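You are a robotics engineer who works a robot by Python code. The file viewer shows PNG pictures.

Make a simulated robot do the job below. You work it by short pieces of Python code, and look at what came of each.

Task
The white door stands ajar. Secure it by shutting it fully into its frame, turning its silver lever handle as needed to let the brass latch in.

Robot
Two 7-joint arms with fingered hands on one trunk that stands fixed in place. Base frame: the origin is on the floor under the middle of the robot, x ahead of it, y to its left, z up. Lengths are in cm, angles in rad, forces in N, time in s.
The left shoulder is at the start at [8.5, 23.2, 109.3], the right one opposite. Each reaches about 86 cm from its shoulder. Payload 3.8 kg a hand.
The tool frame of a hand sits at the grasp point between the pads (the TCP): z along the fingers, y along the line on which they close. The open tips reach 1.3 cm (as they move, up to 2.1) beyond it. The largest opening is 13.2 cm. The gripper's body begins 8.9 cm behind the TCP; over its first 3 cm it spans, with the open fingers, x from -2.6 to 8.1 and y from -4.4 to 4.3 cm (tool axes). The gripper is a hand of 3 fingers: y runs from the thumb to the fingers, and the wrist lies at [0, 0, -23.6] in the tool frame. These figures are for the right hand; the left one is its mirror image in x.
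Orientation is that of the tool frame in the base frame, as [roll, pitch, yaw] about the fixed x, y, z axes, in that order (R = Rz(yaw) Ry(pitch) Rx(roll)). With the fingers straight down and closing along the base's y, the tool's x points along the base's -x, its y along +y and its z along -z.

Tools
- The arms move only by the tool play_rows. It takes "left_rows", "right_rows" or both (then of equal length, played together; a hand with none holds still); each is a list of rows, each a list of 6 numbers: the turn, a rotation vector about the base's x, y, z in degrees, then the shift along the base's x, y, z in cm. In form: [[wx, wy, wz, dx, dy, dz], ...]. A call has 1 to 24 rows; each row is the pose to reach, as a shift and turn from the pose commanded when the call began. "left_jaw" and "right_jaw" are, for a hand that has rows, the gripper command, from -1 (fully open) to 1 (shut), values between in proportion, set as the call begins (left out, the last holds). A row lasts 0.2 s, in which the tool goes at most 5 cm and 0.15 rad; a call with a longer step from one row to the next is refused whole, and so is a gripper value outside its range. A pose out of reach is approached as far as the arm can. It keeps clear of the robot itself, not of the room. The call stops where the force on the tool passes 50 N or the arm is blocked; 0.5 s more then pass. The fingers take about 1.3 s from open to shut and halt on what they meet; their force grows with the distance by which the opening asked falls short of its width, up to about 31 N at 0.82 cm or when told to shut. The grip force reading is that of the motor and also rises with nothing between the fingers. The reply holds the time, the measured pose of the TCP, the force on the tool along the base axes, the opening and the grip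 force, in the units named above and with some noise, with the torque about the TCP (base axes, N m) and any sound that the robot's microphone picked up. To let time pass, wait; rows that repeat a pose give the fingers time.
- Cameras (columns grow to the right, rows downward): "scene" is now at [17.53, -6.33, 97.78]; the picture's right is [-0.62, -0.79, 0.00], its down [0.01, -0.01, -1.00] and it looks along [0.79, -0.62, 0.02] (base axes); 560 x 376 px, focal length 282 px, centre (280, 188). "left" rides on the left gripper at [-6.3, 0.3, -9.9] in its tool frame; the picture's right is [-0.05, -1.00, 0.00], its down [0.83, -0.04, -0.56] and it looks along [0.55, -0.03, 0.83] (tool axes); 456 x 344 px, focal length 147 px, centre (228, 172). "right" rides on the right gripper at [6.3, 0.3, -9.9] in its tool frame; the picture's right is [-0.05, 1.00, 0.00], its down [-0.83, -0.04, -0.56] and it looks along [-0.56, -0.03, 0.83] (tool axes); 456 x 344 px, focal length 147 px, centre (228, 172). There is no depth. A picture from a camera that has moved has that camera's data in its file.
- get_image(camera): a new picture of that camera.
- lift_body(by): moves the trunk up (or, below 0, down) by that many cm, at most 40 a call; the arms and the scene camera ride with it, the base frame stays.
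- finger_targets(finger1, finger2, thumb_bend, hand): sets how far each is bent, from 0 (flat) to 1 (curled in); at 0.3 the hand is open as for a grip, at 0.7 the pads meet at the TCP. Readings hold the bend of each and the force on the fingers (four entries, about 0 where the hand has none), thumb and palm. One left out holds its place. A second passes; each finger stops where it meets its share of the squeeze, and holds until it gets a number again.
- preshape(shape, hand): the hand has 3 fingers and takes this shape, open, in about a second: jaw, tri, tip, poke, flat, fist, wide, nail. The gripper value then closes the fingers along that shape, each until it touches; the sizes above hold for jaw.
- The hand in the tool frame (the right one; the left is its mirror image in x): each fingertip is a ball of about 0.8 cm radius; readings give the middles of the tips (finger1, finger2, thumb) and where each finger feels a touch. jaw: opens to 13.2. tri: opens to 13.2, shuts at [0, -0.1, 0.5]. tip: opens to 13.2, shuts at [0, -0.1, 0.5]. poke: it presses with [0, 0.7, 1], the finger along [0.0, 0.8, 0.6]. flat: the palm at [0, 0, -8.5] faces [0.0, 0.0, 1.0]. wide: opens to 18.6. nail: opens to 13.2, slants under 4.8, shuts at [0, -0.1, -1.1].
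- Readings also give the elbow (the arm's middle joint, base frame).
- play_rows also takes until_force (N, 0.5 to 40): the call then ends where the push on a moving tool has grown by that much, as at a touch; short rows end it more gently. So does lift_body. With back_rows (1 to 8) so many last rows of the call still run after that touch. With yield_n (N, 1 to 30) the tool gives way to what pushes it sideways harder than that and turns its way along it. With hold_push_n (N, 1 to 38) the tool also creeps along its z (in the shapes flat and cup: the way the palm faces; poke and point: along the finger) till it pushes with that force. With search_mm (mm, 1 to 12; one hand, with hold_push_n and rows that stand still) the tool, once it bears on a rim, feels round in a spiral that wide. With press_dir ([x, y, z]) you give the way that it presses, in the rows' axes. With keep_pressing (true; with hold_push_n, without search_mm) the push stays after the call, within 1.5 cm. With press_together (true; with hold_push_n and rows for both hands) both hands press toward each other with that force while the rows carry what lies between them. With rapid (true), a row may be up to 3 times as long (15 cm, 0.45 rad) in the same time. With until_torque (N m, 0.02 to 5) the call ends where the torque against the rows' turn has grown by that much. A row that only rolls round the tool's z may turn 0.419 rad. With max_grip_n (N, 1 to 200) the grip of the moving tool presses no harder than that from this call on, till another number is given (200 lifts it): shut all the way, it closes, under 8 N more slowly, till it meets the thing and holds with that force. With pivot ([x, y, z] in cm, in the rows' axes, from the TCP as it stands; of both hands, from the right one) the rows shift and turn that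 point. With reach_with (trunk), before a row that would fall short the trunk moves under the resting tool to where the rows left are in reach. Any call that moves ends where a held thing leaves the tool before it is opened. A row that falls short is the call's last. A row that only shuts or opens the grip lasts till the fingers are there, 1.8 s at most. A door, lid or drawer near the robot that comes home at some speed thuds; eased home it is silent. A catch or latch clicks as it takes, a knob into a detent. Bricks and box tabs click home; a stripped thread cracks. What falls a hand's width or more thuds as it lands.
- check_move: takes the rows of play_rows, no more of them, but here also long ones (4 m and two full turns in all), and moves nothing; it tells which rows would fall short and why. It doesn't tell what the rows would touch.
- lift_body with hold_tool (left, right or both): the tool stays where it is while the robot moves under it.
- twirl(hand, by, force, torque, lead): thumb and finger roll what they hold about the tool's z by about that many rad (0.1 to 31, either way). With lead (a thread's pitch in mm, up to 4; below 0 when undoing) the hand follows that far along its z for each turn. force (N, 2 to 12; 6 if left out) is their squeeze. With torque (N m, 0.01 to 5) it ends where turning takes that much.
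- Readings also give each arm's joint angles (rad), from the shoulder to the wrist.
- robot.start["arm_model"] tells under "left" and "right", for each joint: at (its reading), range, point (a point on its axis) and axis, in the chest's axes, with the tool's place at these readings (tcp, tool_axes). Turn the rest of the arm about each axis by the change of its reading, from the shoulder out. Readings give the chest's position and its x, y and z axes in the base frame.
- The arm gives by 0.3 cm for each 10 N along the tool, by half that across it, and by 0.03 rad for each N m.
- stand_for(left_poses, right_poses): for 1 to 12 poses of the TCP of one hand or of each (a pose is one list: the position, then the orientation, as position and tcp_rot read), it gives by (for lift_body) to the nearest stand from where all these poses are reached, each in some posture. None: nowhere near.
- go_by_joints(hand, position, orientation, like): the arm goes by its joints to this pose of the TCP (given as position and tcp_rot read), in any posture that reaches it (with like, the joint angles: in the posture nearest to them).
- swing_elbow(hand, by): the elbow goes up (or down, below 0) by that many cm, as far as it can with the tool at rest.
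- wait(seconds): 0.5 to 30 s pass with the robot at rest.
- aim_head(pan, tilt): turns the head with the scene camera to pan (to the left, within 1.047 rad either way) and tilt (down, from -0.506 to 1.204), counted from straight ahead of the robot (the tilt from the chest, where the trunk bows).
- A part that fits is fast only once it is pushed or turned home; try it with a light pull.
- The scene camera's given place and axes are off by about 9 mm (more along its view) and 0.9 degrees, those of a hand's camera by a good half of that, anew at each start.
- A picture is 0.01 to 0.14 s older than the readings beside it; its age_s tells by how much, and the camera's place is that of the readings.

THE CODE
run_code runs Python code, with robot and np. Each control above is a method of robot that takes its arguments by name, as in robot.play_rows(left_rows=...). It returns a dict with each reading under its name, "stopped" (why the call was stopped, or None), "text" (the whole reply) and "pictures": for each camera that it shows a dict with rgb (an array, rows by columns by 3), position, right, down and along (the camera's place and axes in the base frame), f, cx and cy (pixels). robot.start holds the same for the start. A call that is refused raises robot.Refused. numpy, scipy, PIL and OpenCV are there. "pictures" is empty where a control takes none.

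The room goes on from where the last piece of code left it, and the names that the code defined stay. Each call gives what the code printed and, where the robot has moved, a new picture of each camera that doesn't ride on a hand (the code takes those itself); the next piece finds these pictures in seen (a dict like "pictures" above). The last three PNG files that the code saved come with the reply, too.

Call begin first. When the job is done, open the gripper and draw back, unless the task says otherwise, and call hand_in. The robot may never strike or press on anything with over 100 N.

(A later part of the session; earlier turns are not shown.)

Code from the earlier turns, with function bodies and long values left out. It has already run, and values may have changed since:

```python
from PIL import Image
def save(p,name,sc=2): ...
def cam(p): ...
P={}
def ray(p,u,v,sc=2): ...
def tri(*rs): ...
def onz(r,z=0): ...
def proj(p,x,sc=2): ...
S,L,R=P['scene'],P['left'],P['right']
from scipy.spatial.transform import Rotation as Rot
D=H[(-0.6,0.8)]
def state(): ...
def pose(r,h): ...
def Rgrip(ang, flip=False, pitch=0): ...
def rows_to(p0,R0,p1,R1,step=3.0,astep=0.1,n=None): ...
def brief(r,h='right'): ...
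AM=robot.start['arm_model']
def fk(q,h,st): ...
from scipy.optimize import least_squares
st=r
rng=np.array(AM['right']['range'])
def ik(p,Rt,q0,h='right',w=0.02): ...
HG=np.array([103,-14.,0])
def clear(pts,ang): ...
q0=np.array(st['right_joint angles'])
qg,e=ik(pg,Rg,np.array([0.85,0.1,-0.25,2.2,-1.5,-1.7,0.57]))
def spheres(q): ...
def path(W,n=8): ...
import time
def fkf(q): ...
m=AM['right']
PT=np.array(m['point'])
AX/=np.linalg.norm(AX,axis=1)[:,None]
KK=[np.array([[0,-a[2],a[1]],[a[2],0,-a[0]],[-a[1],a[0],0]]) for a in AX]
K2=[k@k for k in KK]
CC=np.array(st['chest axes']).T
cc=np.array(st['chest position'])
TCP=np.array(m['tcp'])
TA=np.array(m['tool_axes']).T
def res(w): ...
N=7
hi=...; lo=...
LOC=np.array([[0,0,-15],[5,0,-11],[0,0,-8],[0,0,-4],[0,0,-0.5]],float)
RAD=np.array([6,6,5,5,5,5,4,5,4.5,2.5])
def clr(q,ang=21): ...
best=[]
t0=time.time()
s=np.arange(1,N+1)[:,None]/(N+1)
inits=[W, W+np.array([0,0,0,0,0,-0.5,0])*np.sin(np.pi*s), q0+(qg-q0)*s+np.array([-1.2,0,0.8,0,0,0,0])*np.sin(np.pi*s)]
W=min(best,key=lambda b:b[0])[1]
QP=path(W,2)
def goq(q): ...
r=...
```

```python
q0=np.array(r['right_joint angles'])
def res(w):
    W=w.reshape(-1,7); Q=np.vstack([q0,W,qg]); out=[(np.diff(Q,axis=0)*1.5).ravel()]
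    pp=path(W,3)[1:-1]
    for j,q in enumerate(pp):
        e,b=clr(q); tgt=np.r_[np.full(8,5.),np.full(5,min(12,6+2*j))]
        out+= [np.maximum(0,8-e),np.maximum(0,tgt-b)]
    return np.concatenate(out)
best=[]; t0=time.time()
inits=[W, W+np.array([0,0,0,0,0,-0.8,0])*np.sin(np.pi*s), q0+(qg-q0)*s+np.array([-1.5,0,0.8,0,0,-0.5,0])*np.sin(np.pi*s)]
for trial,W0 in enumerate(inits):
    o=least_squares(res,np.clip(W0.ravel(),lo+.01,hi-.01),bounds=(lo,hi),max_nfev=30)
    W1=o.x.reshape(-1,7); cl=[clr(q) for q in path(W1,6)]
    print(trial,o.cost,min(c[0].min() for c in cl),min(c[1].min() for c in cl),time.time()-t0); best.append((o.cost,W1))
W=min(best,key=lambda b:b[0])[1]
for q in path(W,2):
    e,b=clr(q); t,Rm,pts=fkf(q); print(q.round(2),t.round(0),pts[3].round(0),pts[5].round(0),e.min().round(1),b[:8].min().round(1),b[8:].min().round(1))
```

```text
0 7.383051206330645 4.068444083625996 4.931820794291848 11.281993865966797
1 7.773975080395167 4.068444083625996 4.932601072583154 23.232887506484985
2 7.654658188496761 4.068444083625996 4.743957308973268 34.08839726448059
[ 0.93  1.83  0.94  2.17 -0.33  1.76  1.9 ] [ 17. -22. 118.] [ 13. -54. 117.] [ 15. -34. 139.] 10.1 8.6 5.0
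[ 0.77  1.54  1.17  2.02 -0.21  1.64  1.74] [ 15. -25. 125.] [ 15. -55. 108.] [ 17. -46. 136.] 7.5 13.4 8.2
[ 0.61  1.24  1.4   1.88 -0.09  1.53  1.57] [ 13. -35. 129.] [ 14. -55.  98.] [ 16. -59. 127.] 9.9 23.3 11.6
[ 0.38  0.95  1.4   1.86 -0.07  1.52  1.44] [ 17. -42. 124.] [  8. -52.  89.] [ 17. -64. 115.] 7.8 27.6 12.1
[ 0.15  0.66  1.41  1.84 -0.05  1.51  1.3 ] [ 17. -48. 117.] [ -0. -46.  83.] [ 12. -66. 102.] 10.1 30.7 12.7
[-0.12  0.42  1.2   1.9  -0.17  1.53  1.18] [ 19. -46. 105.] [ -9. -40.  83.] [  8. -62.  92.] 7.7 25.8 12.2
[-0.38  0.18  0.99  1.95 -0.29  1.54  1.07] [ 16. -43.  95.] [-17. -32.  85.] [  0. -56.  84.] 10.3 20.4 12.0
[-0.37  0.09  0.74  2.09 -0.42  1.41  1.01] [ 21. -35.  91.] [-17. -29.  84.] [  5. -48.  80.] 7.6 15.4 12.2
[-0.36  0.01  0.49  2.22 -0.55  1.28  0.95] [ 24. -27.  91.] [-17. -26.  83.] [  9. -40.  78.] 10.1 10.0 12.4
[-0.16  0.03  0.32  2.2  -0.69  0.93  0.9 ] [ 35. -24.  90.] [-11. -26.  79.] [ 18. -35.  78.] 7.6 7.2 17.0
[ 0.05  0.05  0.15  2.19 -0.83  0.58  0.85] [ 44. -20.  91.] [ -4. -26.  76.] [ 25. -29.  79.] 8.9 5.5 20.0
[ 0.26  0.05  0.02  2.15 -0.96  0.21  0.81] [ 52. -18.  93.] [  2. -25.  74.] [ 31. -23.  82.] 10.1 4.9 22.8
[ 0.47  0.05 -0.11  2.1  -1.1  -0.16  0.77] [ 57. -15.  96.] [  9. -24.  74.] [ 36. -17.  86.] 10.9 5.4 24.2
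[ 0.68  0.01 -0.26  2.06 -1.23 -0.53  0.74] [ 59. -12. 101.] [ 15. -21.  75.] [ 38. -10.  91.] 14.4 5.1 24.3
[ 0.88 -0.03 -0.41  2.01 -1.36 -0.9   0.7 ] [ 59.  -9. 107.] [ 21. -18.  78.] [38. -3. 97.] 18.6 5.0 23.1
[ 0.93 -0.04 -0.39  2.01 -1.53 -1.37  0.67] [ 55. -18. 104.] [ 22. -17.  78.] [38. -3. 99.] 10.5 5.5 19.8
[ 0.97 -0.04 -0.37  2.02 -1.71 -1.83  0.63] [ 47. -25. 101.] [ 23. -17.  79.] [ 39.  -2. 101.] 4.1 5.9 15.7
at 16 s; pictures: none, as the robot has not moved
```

```python
QP=path(W,2)
for i in range(1,9):
    try: r,dq=goq(QP[i])
    except robot.Refused as ex: print('refused',i,ex); break
    if r['stopped'] or dq>0.3: print('break at',i,r['text']); break
    if i in (2,3,4,5,6):
        P['r%d'%i]=robot.get_image(camera='right')['pictures']['right']
save(robot.get_image(camera='right')['pictures']['right'],'right.png')
```

```text
19.8 None [15.18, -25.32, 125.0] [1.75, -56.24, 112.14] [0.2, 0.4, 0.2] 1.28 [4.14, -0.01, 107.46]
break at 1 t: 19.8
left_position: [38.69, 26.55, 107.55]
left_tcp_rot: [-3.139, 0.001, -3.141]
left_force: [0.3, 0.4, -1.0]
left_ft_torque: [-0.04, -0.03, -0.01]
left_opening: 13.19
left_finger_force: 0.0
left_shape: jaw
left_bend: [0.3, 0.3, 0.3]
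left_finger forces: [0.0, 0.0, 0.0, 0.0, 0.0, 0.0]
left_fingertips: [[-1.22, 7.33, 0.46], [1.27, 7.4, 0.47], [0.0, -7.61, 0.35]]
left_joint angles: [2.513, 1.614, -1.428, 2.039, -0.988, 1.822, -0.539]
left_elbow: [21.98, 49.6, 122.25]
right_position: [15.18, -25.32, 125.0]
right_tcp_rot: [2.749, 1.043, -1.946]
right_force: [0.2, 0.4, 0.2]
right_ft_torque: [0.0, -0.01, 0.0]
right_opening: 0.58
right_finger_force: 0.0
right_shape: jaw
right_bend: [0.68, 0.68, 0.68]
right_finger forces: [0.0, 0.0, 0.0, 0.0, 0.0, 0.0]
right_fingertips: [[1.22, 1.2, 0.43], [-1.23, 1.03, 0.46], [0.04, -1.31, 0.36]]
right_joint angles: [-0.504, 1.525, 2.021, 2.021, -0.021, 1.583, 1.241]
right_elbow: [1.75, -56.24, 112.14]
trunk travel left (down, up): [-37.5, 10.7]
chest position: [4.14, -0.01, 107.46]
chest axes: [[0.8924, 0.0, -0.4513], [0.0, 1.0, 0.0], [0.4513, 0.0, 0.8924]]
head pan, tilt: [-0.801, 0.0]
at 20 s; pictures: scene, right.png
```

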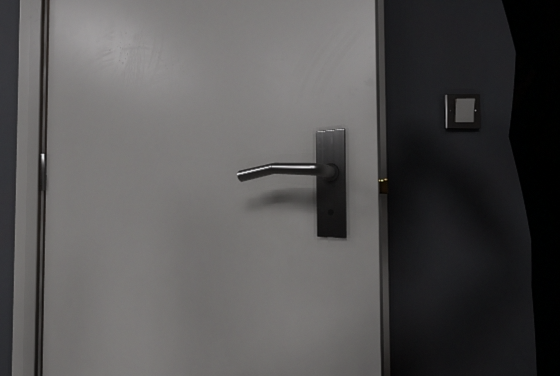

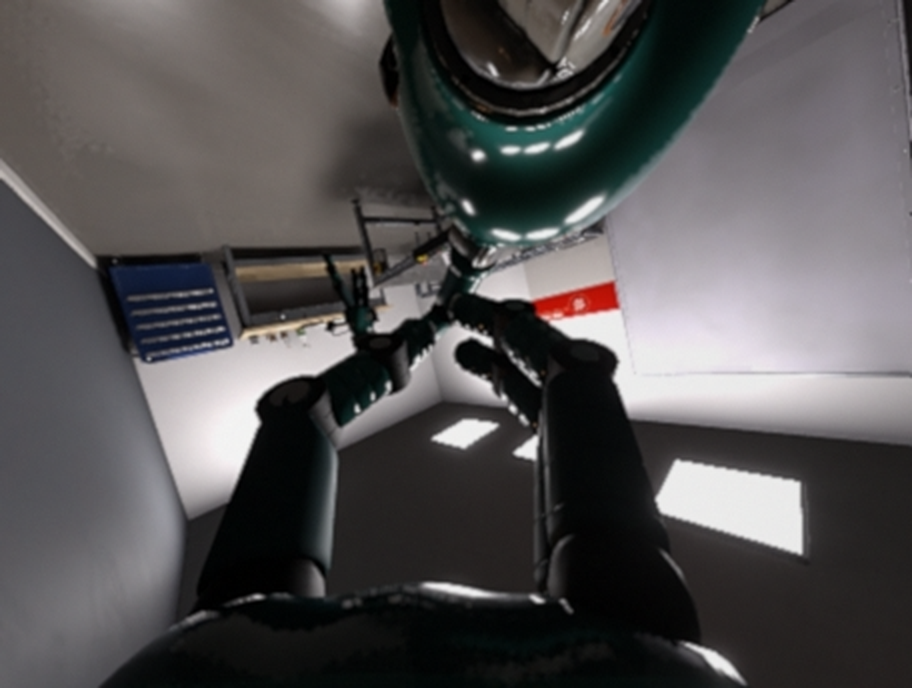

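```python
qc=np.array(r['right_joint angles'])
def seg(a,b):
    cl=[clr(a+(b-a)*s) for s in np.linspace(0,1,12)]
    return round(min(c[0].min() for c in cl),1),round(min(c[1].min() for c in cl),1)
for i in range(2,8): print(i,seg(qc,QP[i]))
for i in [3,4,5,6,7,8]:
    sg=seg(np.array(r['right_joint angles']),QP[i])
    if sg[0]<6: print('tight',i,sg); break
    try: r,dq=goq(QP[i])
    except robot.Refused as ex: print('refused',i,ex); break
    P['r%d'%i]=robot.get_image(camera='right')['pictures']['right']
    if r['stopped'] or dq>0.3: print('break at',i,r['right_joint angles']); break
save(robot.get_image(camera='right')['pictures']['right'],'right.png')
```

```text
2 (np.float64(7.5), np.float64(9.0))
3 (np.float64(7.5), np.float64(9.0))
4 (np.float64(7.5), np.float64(9.0))
5 (np.float64(7.5), np.float64(9.0))
6 (np.float64(7.1), np.float64(9.0))
7 (np.float64(5.2), np.float64(9.0))
refused 3 it found no way there; nothing moved
at 20 s; pictures: scene, right.png
```

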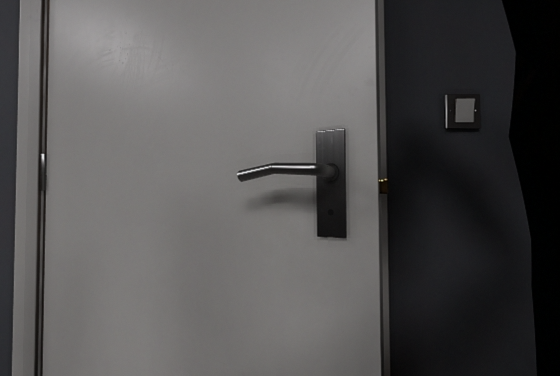

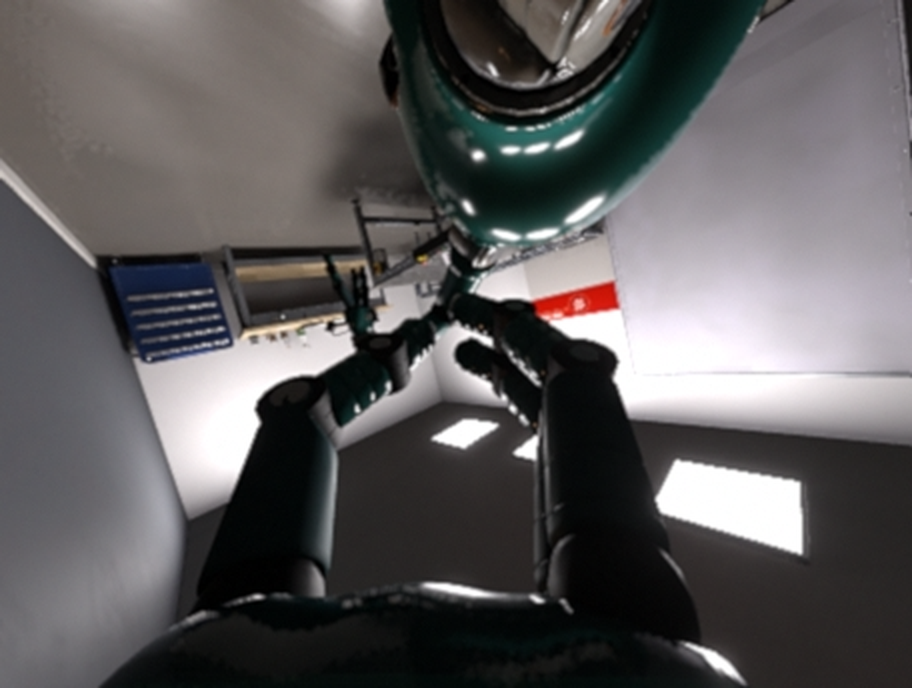

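```python
def qpose(q):
    t,Rm,_=fkf(q); U,_,Vt=np.linalg.svd(Rm); return t,Rot.from_matrix(U@Vt)
p0,R0=pose(r,'right')
def rel(p0,R0,p,Rr): return list(np.degrees((Rr*R0.inv()).as_rotvec()))+list(p-p0)
rows=[rel(p0,R0,*qpose(QP[i])) for i in range(2,9)]
print(np.round(rows,1))
for k in range(1,len(rows)+1):
    print(k+1,robot.check_move(right_rows=rows[:k])['text'])
```

```text
[[ 33.8  -6.1   5.8  -2.3 -10.1   4.4]
 [ 51.   -1.6  -1.8   1.4 -16.7  -0.8]
 [ 66.2  -0.1 -15.6   1.5 -22.5  -8.1]
 [ 68.4  14.3 -32.4   4.1 -21.2 -19.7]
 [ 69.9  26.4 -47.2   1.3 -17.3 -30.3]
 [ 72.3  32.5 -45.4   5.9  -9.9 -33.8]
 [ 74.9  35.5 -42.    9.3  -1.5 -34.4]]
2 every row is in reach
right fingertips at the last pose, as now bent (base frame): [[11.7, -34.9, 128.3], [11.8, -35.1, 130.7], [14.2, -34.8, 129.4]]
3 every row is in reach
right fingertips at the last pose, as now bent (base frame): [[15.3, -41.2, 123.4], [15.7, -42.1, 125.5], [17.9, -41.5, 124.1]]
4 every row is in reach
right fingertips at the last pose, as now bent (base frame): [[15.6, -46.6, 116.6], [15.9, -48.1, 118.4], [18.0, -47.6, 116.8]]
5 every row is in reach
right fingertips at the last pose, as now bent (base frame): [[18.3, -45.1, 105.4], [19.0, -46.9, 106.8], [20.6, -46.3, 104.7]]
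6 every row is in reach
right fingertips at the last pose, as now bent (base frame): [[15.7, -41.2, 95.2], [16.6, -43.2, 96.2], [17.6, -42.5, 93.8]]
7 every row is in reach
right fingertips at the last pose, as now bent (base frame): [[20.3, -33.8, 91.8], [21.3, -35.8, 92.6], [22.1, -34.9, 90.2]]
8 every row is in reach
right fingertips at the last pose, as now bent (base frame): [[23.6, -25.5, 91.4], [24.7, -27.5, 92.1], [25.5, -26.5, 89.7]]
at 20 s; pictures: scene
```

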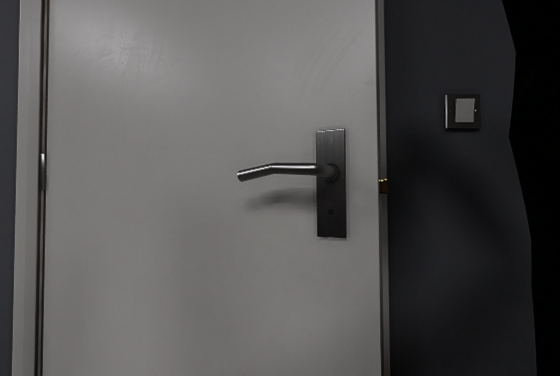

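```python
def move(p,Rr,h='right',step=3.0,astep=0.1,**kw):
    global r
    p0,R0=pose(r,h)
    rows=rows_to(p0,R0,p,Rr,step,astep)
    assert len(rows)<=24,len(rows)
    r=robot.play_rows(**{h+'_rows':rows},**kw); return r
def line(r):
    e,b=clr(np.array(r['right_joint angles']))
    print(r['t'],r['stopped'],r['right_position'],'el',r['right_elbow'],'F',r['right_force'],'q',r['right_joint angles'],e.min().round(1),r['chest position'])
    return e.min()
for i in range(2,9):
    move(*qpose(QP[i])); c=line(r)
    P['r%d'%i]=robot.get_image(camera='right')['pictures']['right']
    if r['stopped'] or c<6: break
save(P['r%d'%i],'right.png')
```

```text
21.7 None [12.83, -35.45, 129.41] el [-2.67, -55.7, 104.36] F [-0.5, 0.0, 0.5] q [-0.361, 1.253, 1.684, 1.88, 0.3, 1.602, 0.927] 10.0 [4.07, 0.01, 107.51]
23.0 None [16.66, -42.01, 124.21] el [-5.63, -53.8, 98.51] F [0.7, 0.0, 0.0] q [-0.307, 1.063, 1.354, 1.852, 0.333, 1.6, 0.819] 7.7 [4.08, 0.01, 107.5]
24.2 None [16.74, -47.87, 117.03] el [-10.25, -48.54, 92.99] F [0.7, -0.1, -0.1] q [-0.333, 0.791, 1.192, 1.833, 0.298, 1.574, 0.791] 10.0 [4.09, 0.01, 107.5]
25.7 None [19.36, -46.47, 105.0] el [-15.2, -43.57, 91.35] F [0.8, -0.2, -0.2] q [-0.435, 0.597, 0.948, 1.885, 0.103, 1.515, 0.768] 7.7 [4.08, 0.01, 107.5]
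26.8 None [16.53, -42.52, 94.75] el [-21.01, -36.61, 92.36] F [0.3, -0.3, -0.4] q [-0.609, 0.374, 0.749, 1.955, -0.077, 1.473, 0.737] 10.2 [4.07, 0.02, 107.5]
28.1 None [21.07, -35.26, 91.34] el [-19.79, -35.0, 89.5] F [-0.5, -0.8, -0.2] q [-0.532, 0.328, 0.532, 2.073, -0.204, 1.323, 0.714] 7.5 [4.07, 0.0, 107.5]
29.3 None [24.44, -26.71, 90.43] el [-18.29, -32.6, 86.74] F [0.1, -0.7, -0.6] q [-0.464, 0.255, 0.305, 2.208, -0.344, 1.164, 0.668] 10.3 [4.08, 0.01, 107.5]
at 29 s; pictures: scene, right.png
```

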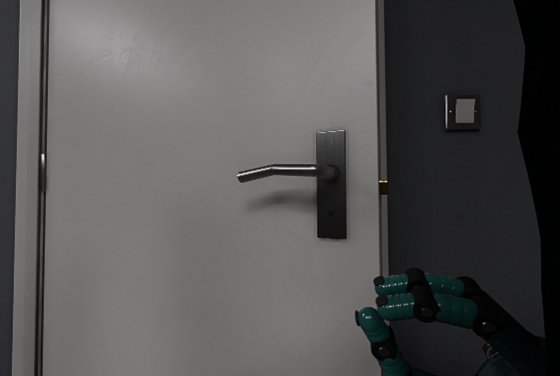

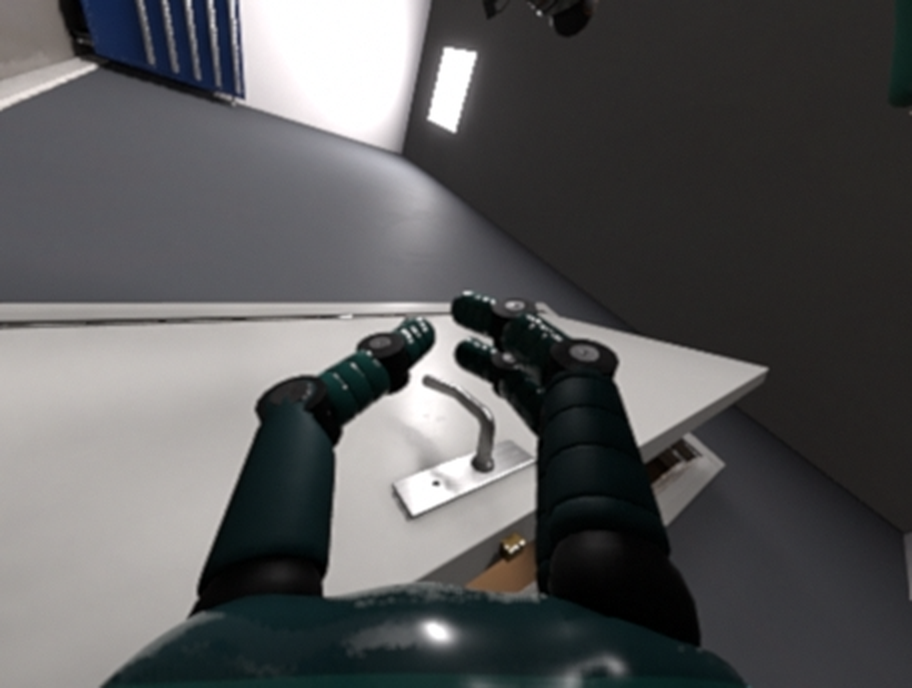

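```python
for i in range(9,16):
    move(*qpose(QP[i])); c=line(r)
    P['r%d'%i]=robot.get_image(camera='right')['pictures']['right']
    if r['stopped'] or c<6: break
save(P['r%d'%i],'right.png')
```

```text
30.6 None [34.82, -24.08, 89.82] el [-12.0, -31.94, 80.44] F [-0.3, -0.1, 0.6] q [-0.208, 0.225, 0.197, 2.211, -0.459, 0.812, 0.681] 7.6 [4.07, -0.03, 107.39]
31.9 None [43.72, -19.94, 91.09] el [-4.63, -30.21, 76.39] F [-0.5, 0.2, 1.1] q [0.037, 0.185, 0.059, 2.201, -0.585, 0.471, 0.634] 9.1 [4.07, -0.03, 107.39]
33.0 None [51.58, -17.66, 92.51] el [2.86, -27.71, 74.31] F [0.0, 0.9, -0.1] q [0.265, 0.12, -0.019, 2.143, -0.682, 0.159, 0.56] 10.1 [4.05, -0.04, 107.39]
34.0 None [57.12, -15.18, 96.42] el [8.7, -21.95, 74.12] F [0.9, -0.8, -0.3] q [0.469, -0.023, -0.063, 2.101, -0.798, -0.091, 0.433] 10.8 [4.07, -0.04, 107.39]
35.5 None [59.47, -11.82, 100.99] el [14.16, -18.18, 75.24] F [0.6, 1.0, 0.2] q [0.651, -0.098, -0.192, 2.058, -1.201, -0.428, 0.632] 14.4 [4.07, -0.05, 107.44]
36.5 None [58.45, -8.8, 106.57] el [17.89, -13.93, 77.47] F [-0.5, 0.9, -0.1] q [0.812, -0.19, -0.312, 2.012, -1.433, -0.724, 0.66] 18.6 [4.07, -0.01, 107.44]
38.0 None [54.82, -18.41, 104.52] el [19.88, -14.37, 77.77] F [0.2, -1.2, -0.2] q [0.885, -0.161, -0.316, 2.012, -1.607, -1.232, 0.656] 10.7 [4.07, -0.01, 107.38]
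at 38 s; pictures: scene, right.png
```

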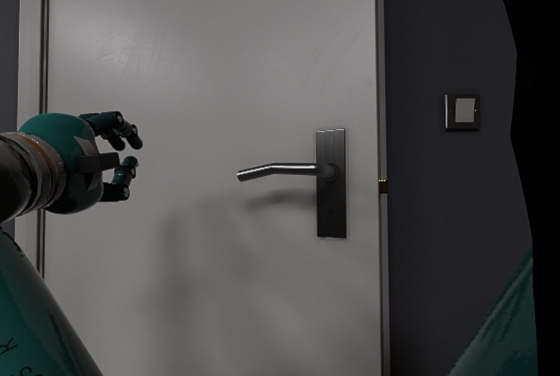

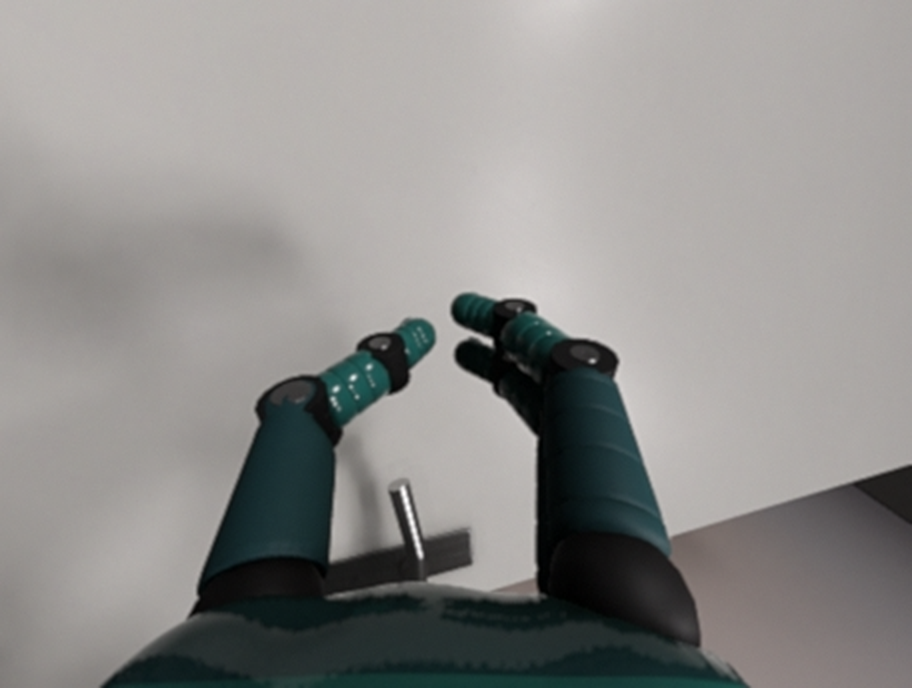

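```python
move(np.array([49,-24.5,100.5]),Rgrip(23),right_jaw=-0.4); line(r)
P['a']=robot.get_image(camera='right')['pictures']['right']; save(P['a'],'a.png',3); print(cam(P['a']))
move(np.array([43,-27,100.5]),Rgrip(21)); line(r)
P['b']=robot.get_image(camera='right')['pictures']['right']; save(P['b'],'b.png',3); print(cam(P['b']))
brief(r)
```

```text
39.4 None [48.79, -24.73, 100.24] el [21.4, -13.47, 79.09] F [0.5, -0.6, 0.2] q [0.939, -0.18, -0.258, 1.991, -1.737, -1.644, 0.682] 3.6 [4.2, -0.1, 107.47]
{'position': [50.72, -13.26, 100.66], 'right': [-0.047, -0.024, 0.999], 'down': [-0.982, 0.186, -0.042], 'along': [-0.185, -0.982, -0.033], 'f': 147.1, 'cx': 228.0, 'cy': 172.0, 'age_s': 0.081, 'rgb': None}
40.4 None [43.09, -27.1, 100.72] el [18.53, -14.55, 77.39] F [0.1, -0.4, -0.7] q [0.829, -0.168, -0.332, 2.192, -1.801, -1.658, 0.578] 3.2 [4.2, -0.1, 107.42]
{'position': [45.33, -15.54, 101.09], 'right': [-0.049, -0.023, 0.999], 'down': [-0.974, 0.223, -0.042], 'along': [-0.222, -0.974, -0.034], 'f': 147.1, 'cx': 228.0, 'cy': 172.0, 'age_s': 0.079, 'rgb': None}
t 40.4 stopped None
   position [43.09, -27.1, 100.72]
   tcp_rot [1.576, -0.003, 0.365]
   force [0.1, -0.4, -0.7]
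   ft_torque [0.0, 0.02, -0.03]
   opening 9.03
   finger_force 0.1
   finger forces [0.0, 0.0, 0.0, 0.0, 0.1, 0.1]
   joint angles [0.829, -0.168, -0.332, 2.192, -1.801, -1.658, 0.578]
   elbow [18.53, -14.55, 77.39]
at 40 s; pictures: scene, a.png, b.png
```

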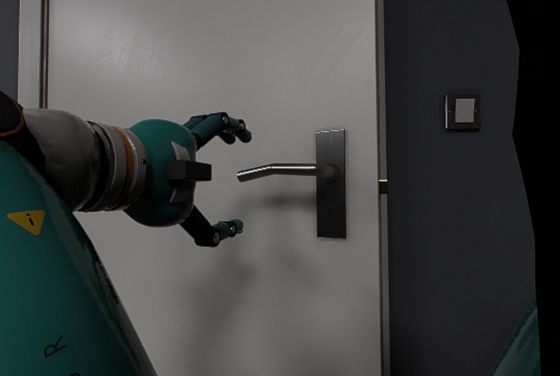

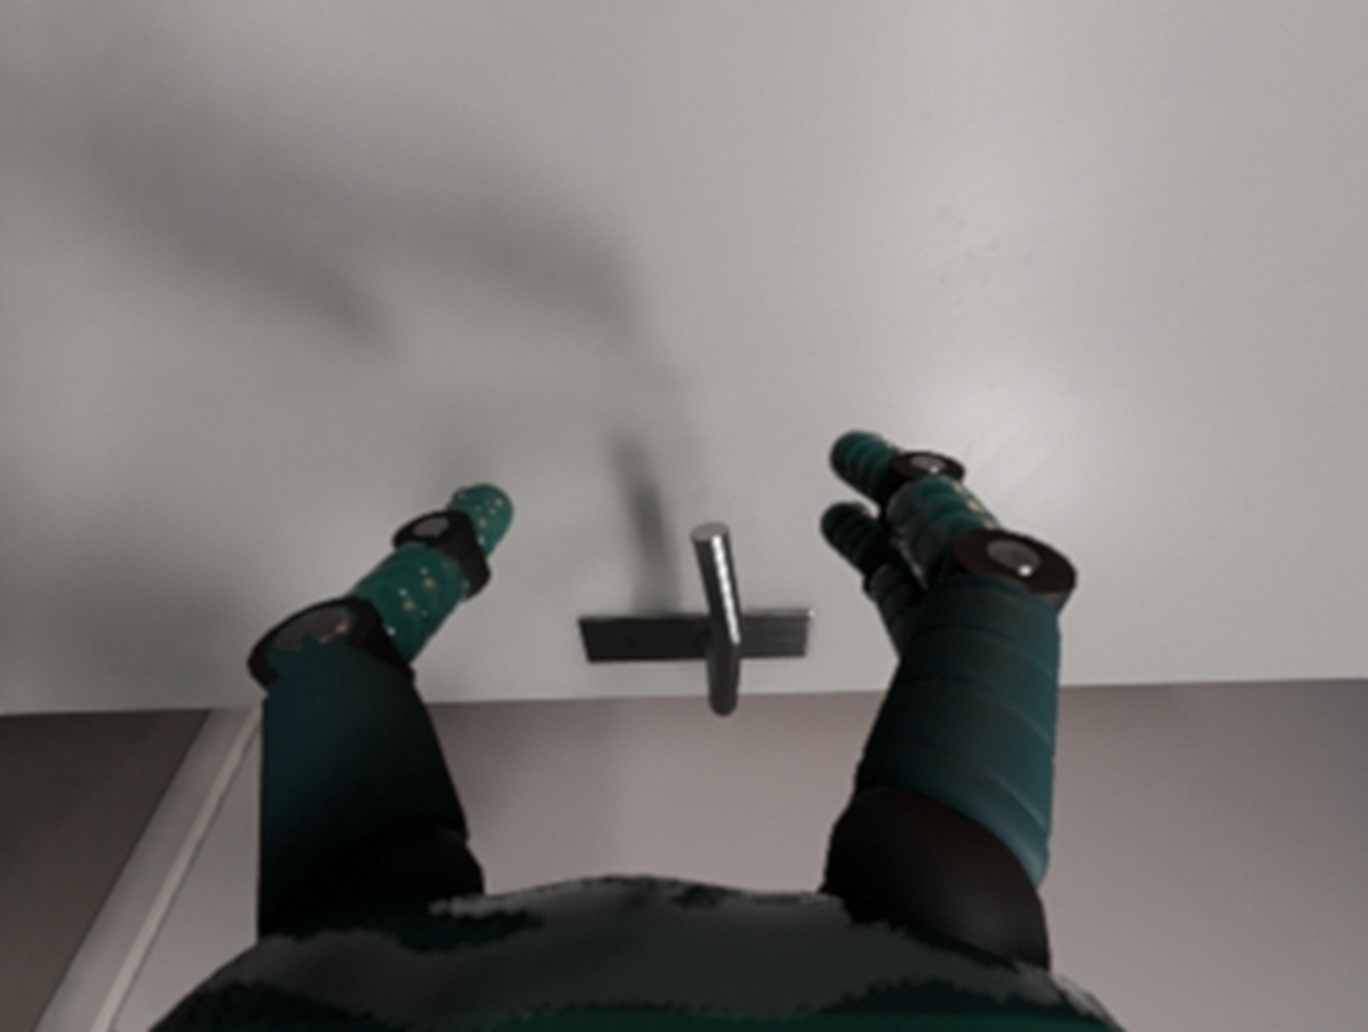

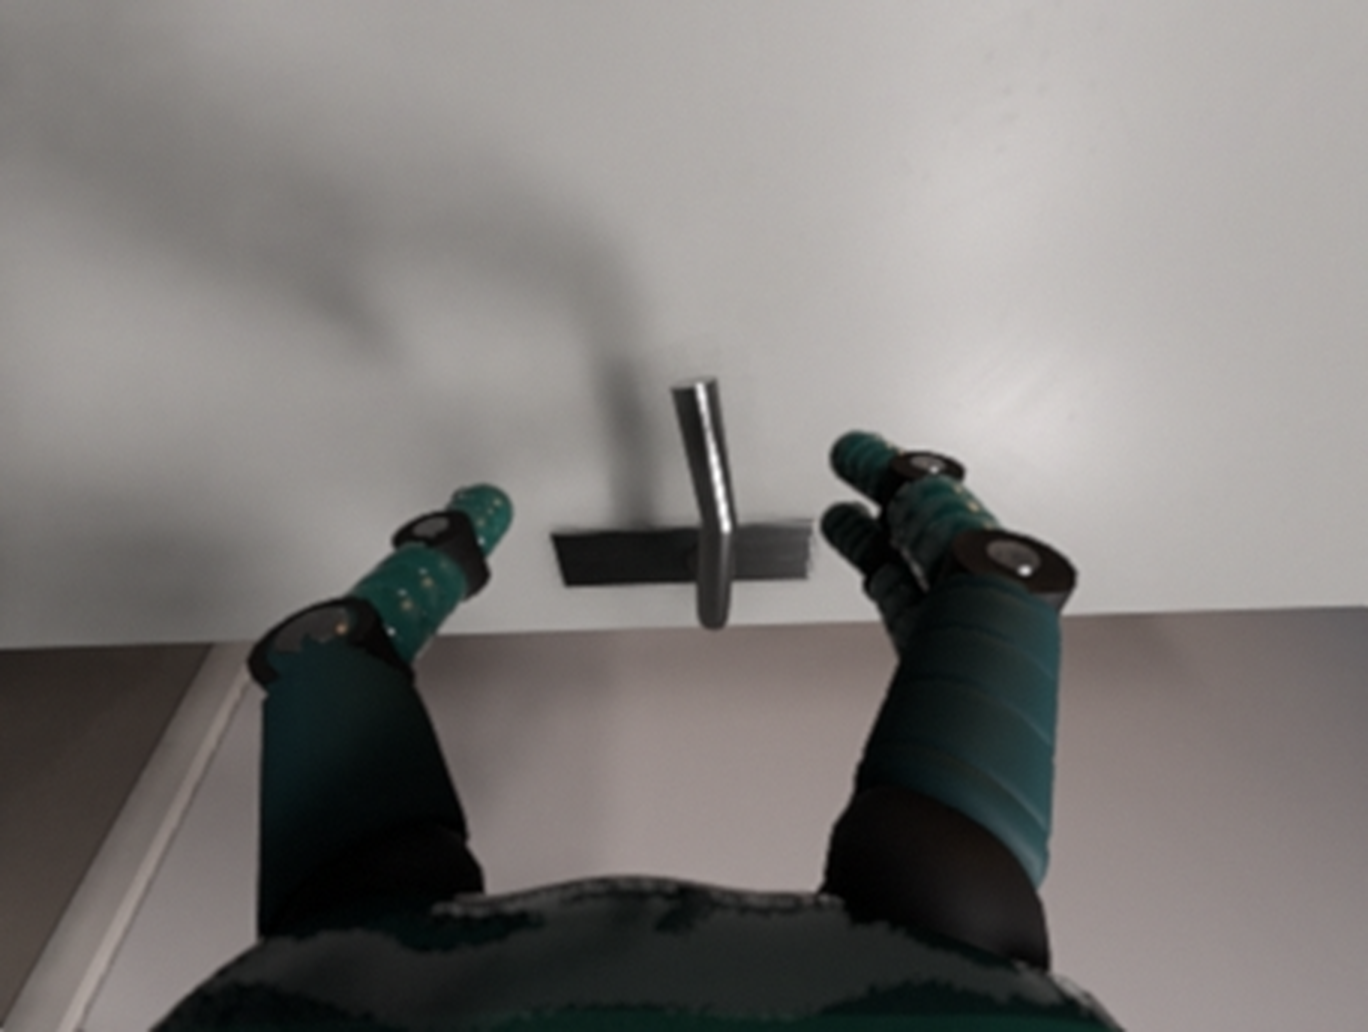

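```python
A_,B_,R8,R15=P['a'],P['b'],P['r8'],P['r15']
obs={
'tip':[(A_,710,533,3),(B_,694,385,3),(R,457,429,2),(R8,427,381,2),(R15,398,486,2),(S,571,364,2)],
'kink':[(A_,727,640,3),(B_,718,528,3),(S,638,347,2)],
'TL':[(A_,813,609,3),(B_,811,519,3),(R,374,430,2),(R8,507,441,2),(R15,470,529,2),(S,727,268,2)],
'TR':[(A_,806,655,3),(B_,808,577,3),(R,351,405,2),(R8,535,460,2),(R15,471,563,2),(S,791,262,2)],
'BL':[(A_,579,618,3),(B_,551,534,3),(R,399,348,2),(R8,392,484,2),(S,733,487,2)],
'BR':[(A_,588,662,3),(B_,566,586,3),(R,385,328,2),(R8,412,516,2),(S,796,491,2)],
'latch':[(R,332,336,2),(R8,513,546,2),(S,878,382,2)],
'rose':[(R,381,378,2),(R8,483,463,2),(S,762,354,2)],
}
for k,o in obs.items(): print(k,tri(*[ray(*x) for x in o]))
def adj(p,c):
    M=np.c_[p['right'],p['down'],p['along']]; M2=M@Rot.from_rotvec(c[:3]).as_matrix()
    q=dict(p); q['right'],q['down'],q['along']=M2.T; q['position']=np.array(p['position'])+M@c[3:]; return q
def prj(p,x,sc):
    d=np.array(x)-np.array(p['position']); z=d@np.array(p['along'])
    return np.array([p['cx']+p['f']*(d@np.array(p['right']))/z, p['cy']+p['f']*(d@np.array(p['down']))/z])
keys=list(obs)
def f(v):
    cs,ch=v[:6],v[6:12]; X=v[12:].reshape(-1,3); out=[cs[:3]/0.012,cs[3:]/0.7,ch[:3]/0.007,ch[3:]/0.4]
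    for k,x in zip(keys,X):
        for p,u,vv,sc in obs[k]:
            out.append((prj(adj(p,cs if p is S else ch),x,sc)-np.array([u,vv])/sc)/0.8)
    return np.concatenate(out)
v0=np.r_[np.zeros(12),np.concatenate([tri(*[ray(*x) for x in obs[k]])[0] for k in keys])]
o=least_squares(f,v0,loss='soft_l1'); cs,ch=o.x[:6],o.x[6:12]; print(cs.round(3),ch.round(3),np.sqrt(np.mean(o.fun**2)))
X=dict(zip(keys,o.x[12:].reshape(-1,3)))
for k in keys: print(k,X[k].round(2))
```

```text
tip (array([ 46.86, -30.81, 100.94]), [0.24, 0.59, 0.77, 0.39, 0.52, 1.8])
kink (array([ 41.54, -31.23, 101.18]), [0.54, 0.65, 1.1])
TL (array([ 40.02, -38.71, 107.05]), [0.33, 0.42, 0.63, 0.22, 0.61, 1.46])
TR (array([ 36.27, -40.11, 107.08]), [0.26, 0.52, 0.69, 0.39, 0.45, 1.52])
BL (array([ 39.69, -38.59,  92.55]), [0.5, 0.53, 0.46, 0.46, 1.53])
BR (array([ 36.12, -39.91,  92.6 ]), [0.37, 0.54, 0.55, 0.42, 1.45])
latch (array([ 33.06, -44.04,  99.11]), [0.63, 0.94, 1.15])
rose (array([ 38.05, -39.1 , 100.85]), [0.59, 0.89, 1.08])
[ 0.023  0.005  0.007  0.175 -1.488 -0.595] [ 0.002 -0.002  0.002  0.505 -0.139 -0.922] 0.6886478801369477
tip [ 46.75 -30.73 101.63]
kink [ 41.34 -31.66 102.32]
TL [ 39.71 -38.77 107.95]
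TR [ 35.87 -40.15 107.93]
BL [ 39.58 -38.68  93.18]
BR [ 35.9  -40.04  93.2 ]
latch [ 32.41 -44.   100.16]
rose [ 37.41 -38.97 101.99]
at 40 s; pictures: none, as the robot has not moved
```

```python
print(r['right_fingertips'])
ft=np.array(r['right_fingertips']); pB,RB=pose(r,'right')
known=[(B_,pB+RB.apply(ft[0]),857,458,3),(B_,pB+RB.apply(ft[1]),845,527,3),(B_,pB+RB.apply(ft[2]),484,512,3)]
s0=robot.start; p_,R_=pose(s0,'right'); ft0=np.array(s0['right_fingertips'])
known+=[(R,p_+R_.apply(ft0[0]),622,304,2),(R,p_+R_.apply(ft0[2]),280,344,2)]
for p,x,u,v,sc in known: print(prj(p,x,sc)*sc,(u,v))
Sn=seen['scene']; save(Sn,'s.png',3)
for i in range(3): print(prj(Sn,pB+RB.apply(ft[i]),3)*3, prj(adj(Sn,cs),pB+RB.apply(ft[i]),3)*3)
def f2(v):
    ch=v[6:12]
    return np.concatenate([f(v)]+[(prj(adj(p,ch),x,sc)-np.array([u,vv])/sc)/1.0 for p,x,u,vv,sc in known])
o=least_squares(f2,v0,loss='soft_l1'); cs,ch=o.x[:6],o.x[6:12]; print(cs.round(3),ch.round(3),np.sqrt(np.mean(o.fun**2)))
X=dict(zip(keys,o.x[12:].reshape(-1,3)))
for k in keys: print(k,X[k].round(2))
```

```text
[[1.21, 5.43, 0.61], [-1.17, 5.48, 0.57], [0.04, -5.54, 0.46]]
[890.74820133 440.50132378] (857, 458)
[875.80343099 517.2173417 ] (845, 527)
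[485.48477809 500.36377516] (484, 512)
[645.96488883 289.69765332] (622, 304)
[278.06775495 334.48469378] (280, 344)
[685.99700775 348.93762094] [679.45543754 410.57221095]
[737.75965843 341.39986079] [730.0706308  404.09046966]
[707.75917481 626.58881856] [701.73387751 683.75536811]
[ 0.025  0.005  0.008  0.133 -1.397 -0.643] [-0.004 -0.003  0.001  0.52  -0.386 -0.922] 0.7072074119613454
tip [ 46.86 -30.75 101.64]
kink [ 41.45 -31.72 102.34]
TL [ 39.75 -38.79 107.97]
TR [ 35.88 -40.15 107.93]
BL [ 39.64 -38.69  93.18]
BR [ 35.94 -40.04  93.2 ]
latch [ 32.42 -43.99 100.16]
rose [ 37.42 -38.96 102.  ]
at 40 s; pictures: s.png
```

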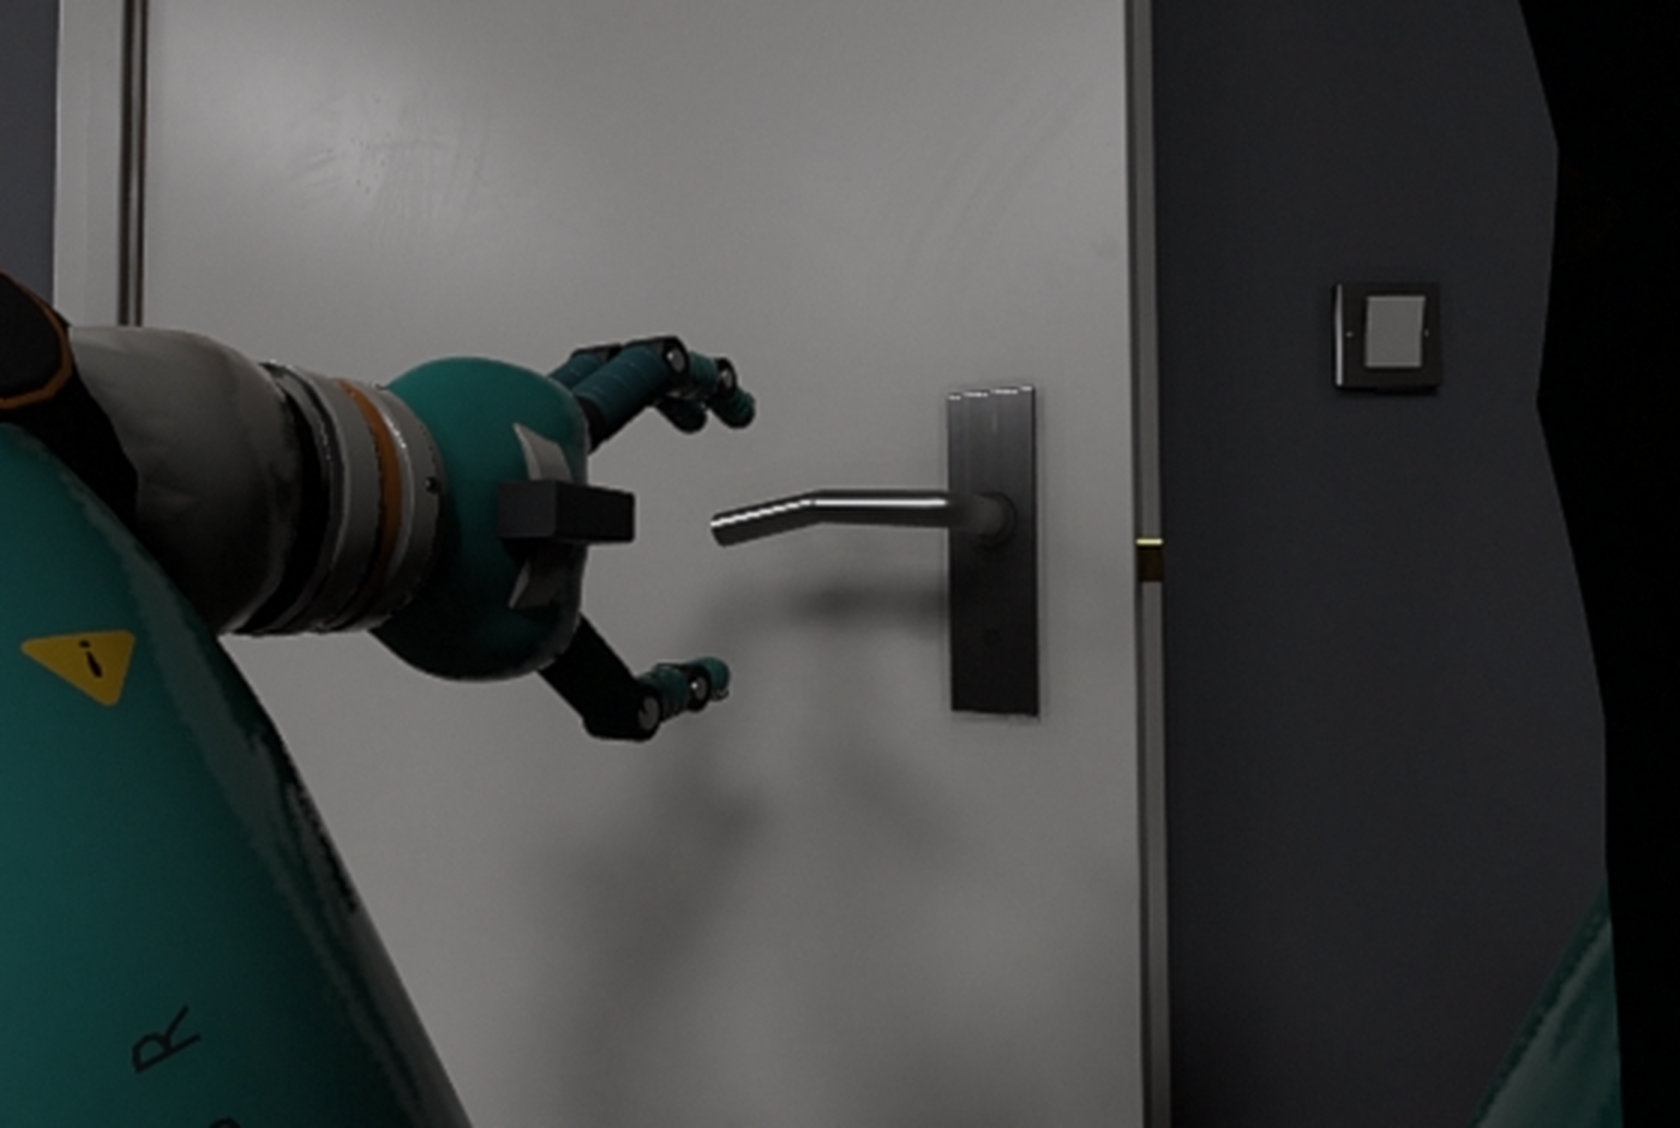

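```python
Dc=adj(D,cs); Rc=adj(R,ch)
for n,(u,v) in dict(corner=(709,645),hinge=(371,426),frame=(362,430),skirtL=(0,380),skirtL2=(342,428),skR=(785,494),skR2=(1035,529)).items():
    print(n,onz(ray(Dc,u,v,2),0),onz(ray(Dc,u,v,2),1))
print('R corner',onz(ray(Rc,428,200),1),'hinge',onz(ray(Rc,496,350),1),'frame',onz(ray(Rc,364,247)),onz(ray(Rc,255,155)))
print('hinge knuckle ray',ray(adj(S,cs),212,355))
import cv2
def crop(p,c,half=45,z=7,pts=[]):
    cu,cv_=prj(p,c,1); x0=int(cu-half); y0=int(cv_-half)
    im=np.array(Image.fromarray(p['rgb']).crop((x0,y0,x0+2*half,y0+2*half)).resize((2*half*z,2*half*z),Image.BICUBIC))
    for x in pts:
        u,v=prj(p,x,1); cv2.circle(im,(int((u-x0)*z),int((v-y0)*z)),3,(255,0,0),-1)
    return im
a=np.radians(21); u_=np.array([np.cos(a),np.sin(a),0]); no=np.array([-u_[1],u_[0],0])
pts=[X['rose'],X['kink'],X['tip'],(X['kink']+X['tip'])/2,X['rose']+no*3,X['rose']+no*5]
c=X['kink']
ims=[crop(adj(p,ch),c,45,6,pts) for p in (R,R8,A_,B_,P['r9'])]+[crop(adj(S,cs),c,90,3,pts)]
Image.fromarray(np.vstack([np.hstack(ims[:3]),np.hstack(ims[3:])])).save('ov.png')
```

```text
corner [ 31.53 -43.26   0.  ] [ 31.38 -42.84   1.  ]
hinge [104. -17.   0.] [103.05 -16.88   1.  ]
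frame [104.03 -15.04   0.  ] [103.08 -14.94   1.  ]
skirtL [165.89  47.52   0.  ] [164.26  46.94   1.  ]
skirtL2 [106.97 -11.79   0.  ] [105.98 -11.72   1.  ]
skR [ 42.92 -75.01   0.  ] [ 42.64 -74.24   1.  ]
skR2 [  12.35 -105.87    0.  ] [  12.4  -104.77    1.  ]
R corner [ 32.52 -41.15   1.  ] hinge [106.18 -12.93   1.  ] frame [ 49.45 -70.76   0.  ] [  14.28 -103.16    0.  ]
hinge knuckle ray (array([16.92484234, -6.02456034, 99.16636406]), array([ 0.99063196, -0.11684075,  0.0706863 ]))
at 40 s; pictures: ov.png
```

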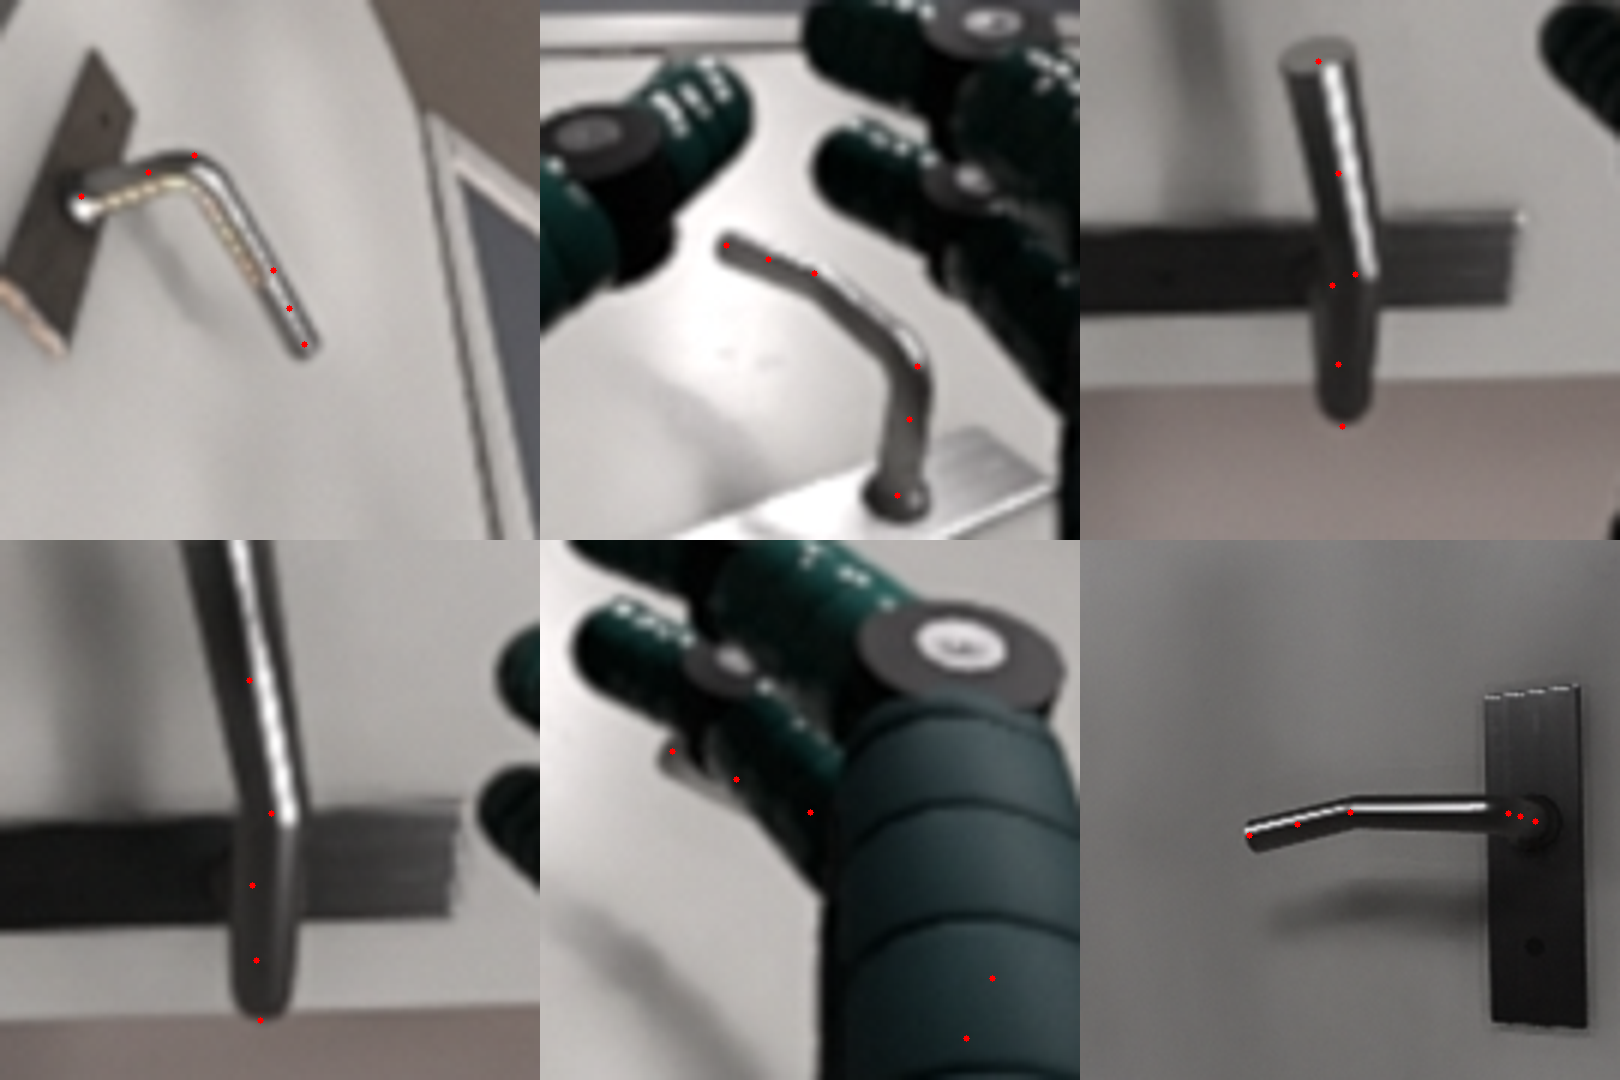

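```python
a=np.radians(20); u_=np.array([np.cos(a),np.sin(a),0]); no=np.array([-u_[1],u_[0],0])
G=np.array([44.0,-31.3,102.0])
RG=Rgrip(20)*Rot.from_euler('z',-6,degrees=True)
move(G+no*3.5,RG,right_jaw=0.0); line(r)
move(G-no*0.3,RG,step=1.0,until_force=5); brief(r); print(r['right_fingertips'])
P['c']=robot.get_image(camera='right')['pictures']['right']; save(P['c'],'c.png',3)
```

```text
41.3 None [42.85, -27.87, 101.94] el [19.28, -14.01, 77.75] F [-0.2, 0.3, 0.4] q [0.853, -0.173, -0.3, 2.208, -1.813, -1.634, 0.429] 2.8 [4.2, -0.1, 107.42]
t 43.2 stopped None
   position [43.97, -31.39, 101.98]
   tcp_rot [1.568, 0.102, 0.344]
   force [-0.3, 0.0, -0.2]
   ft_torque [0.02, 0.02, 0.01]
   opening 6.68
   finger_force 0.1
   finger forces [0.2, 0.0, 0.0, 0.0, 0.1, 0.0]
   joint angles [0.859, -0.126, -0.195, 2.241, -1.714, -1.581, 0.422]
   elbow [20.14, -15.7, 77.61]
[[1.19, 4.11, 0.49], [-1.21, 4.13, 0.45], [0.0, -4.31, 0.39]]
at 43 s; pictures: scene, c.png
```

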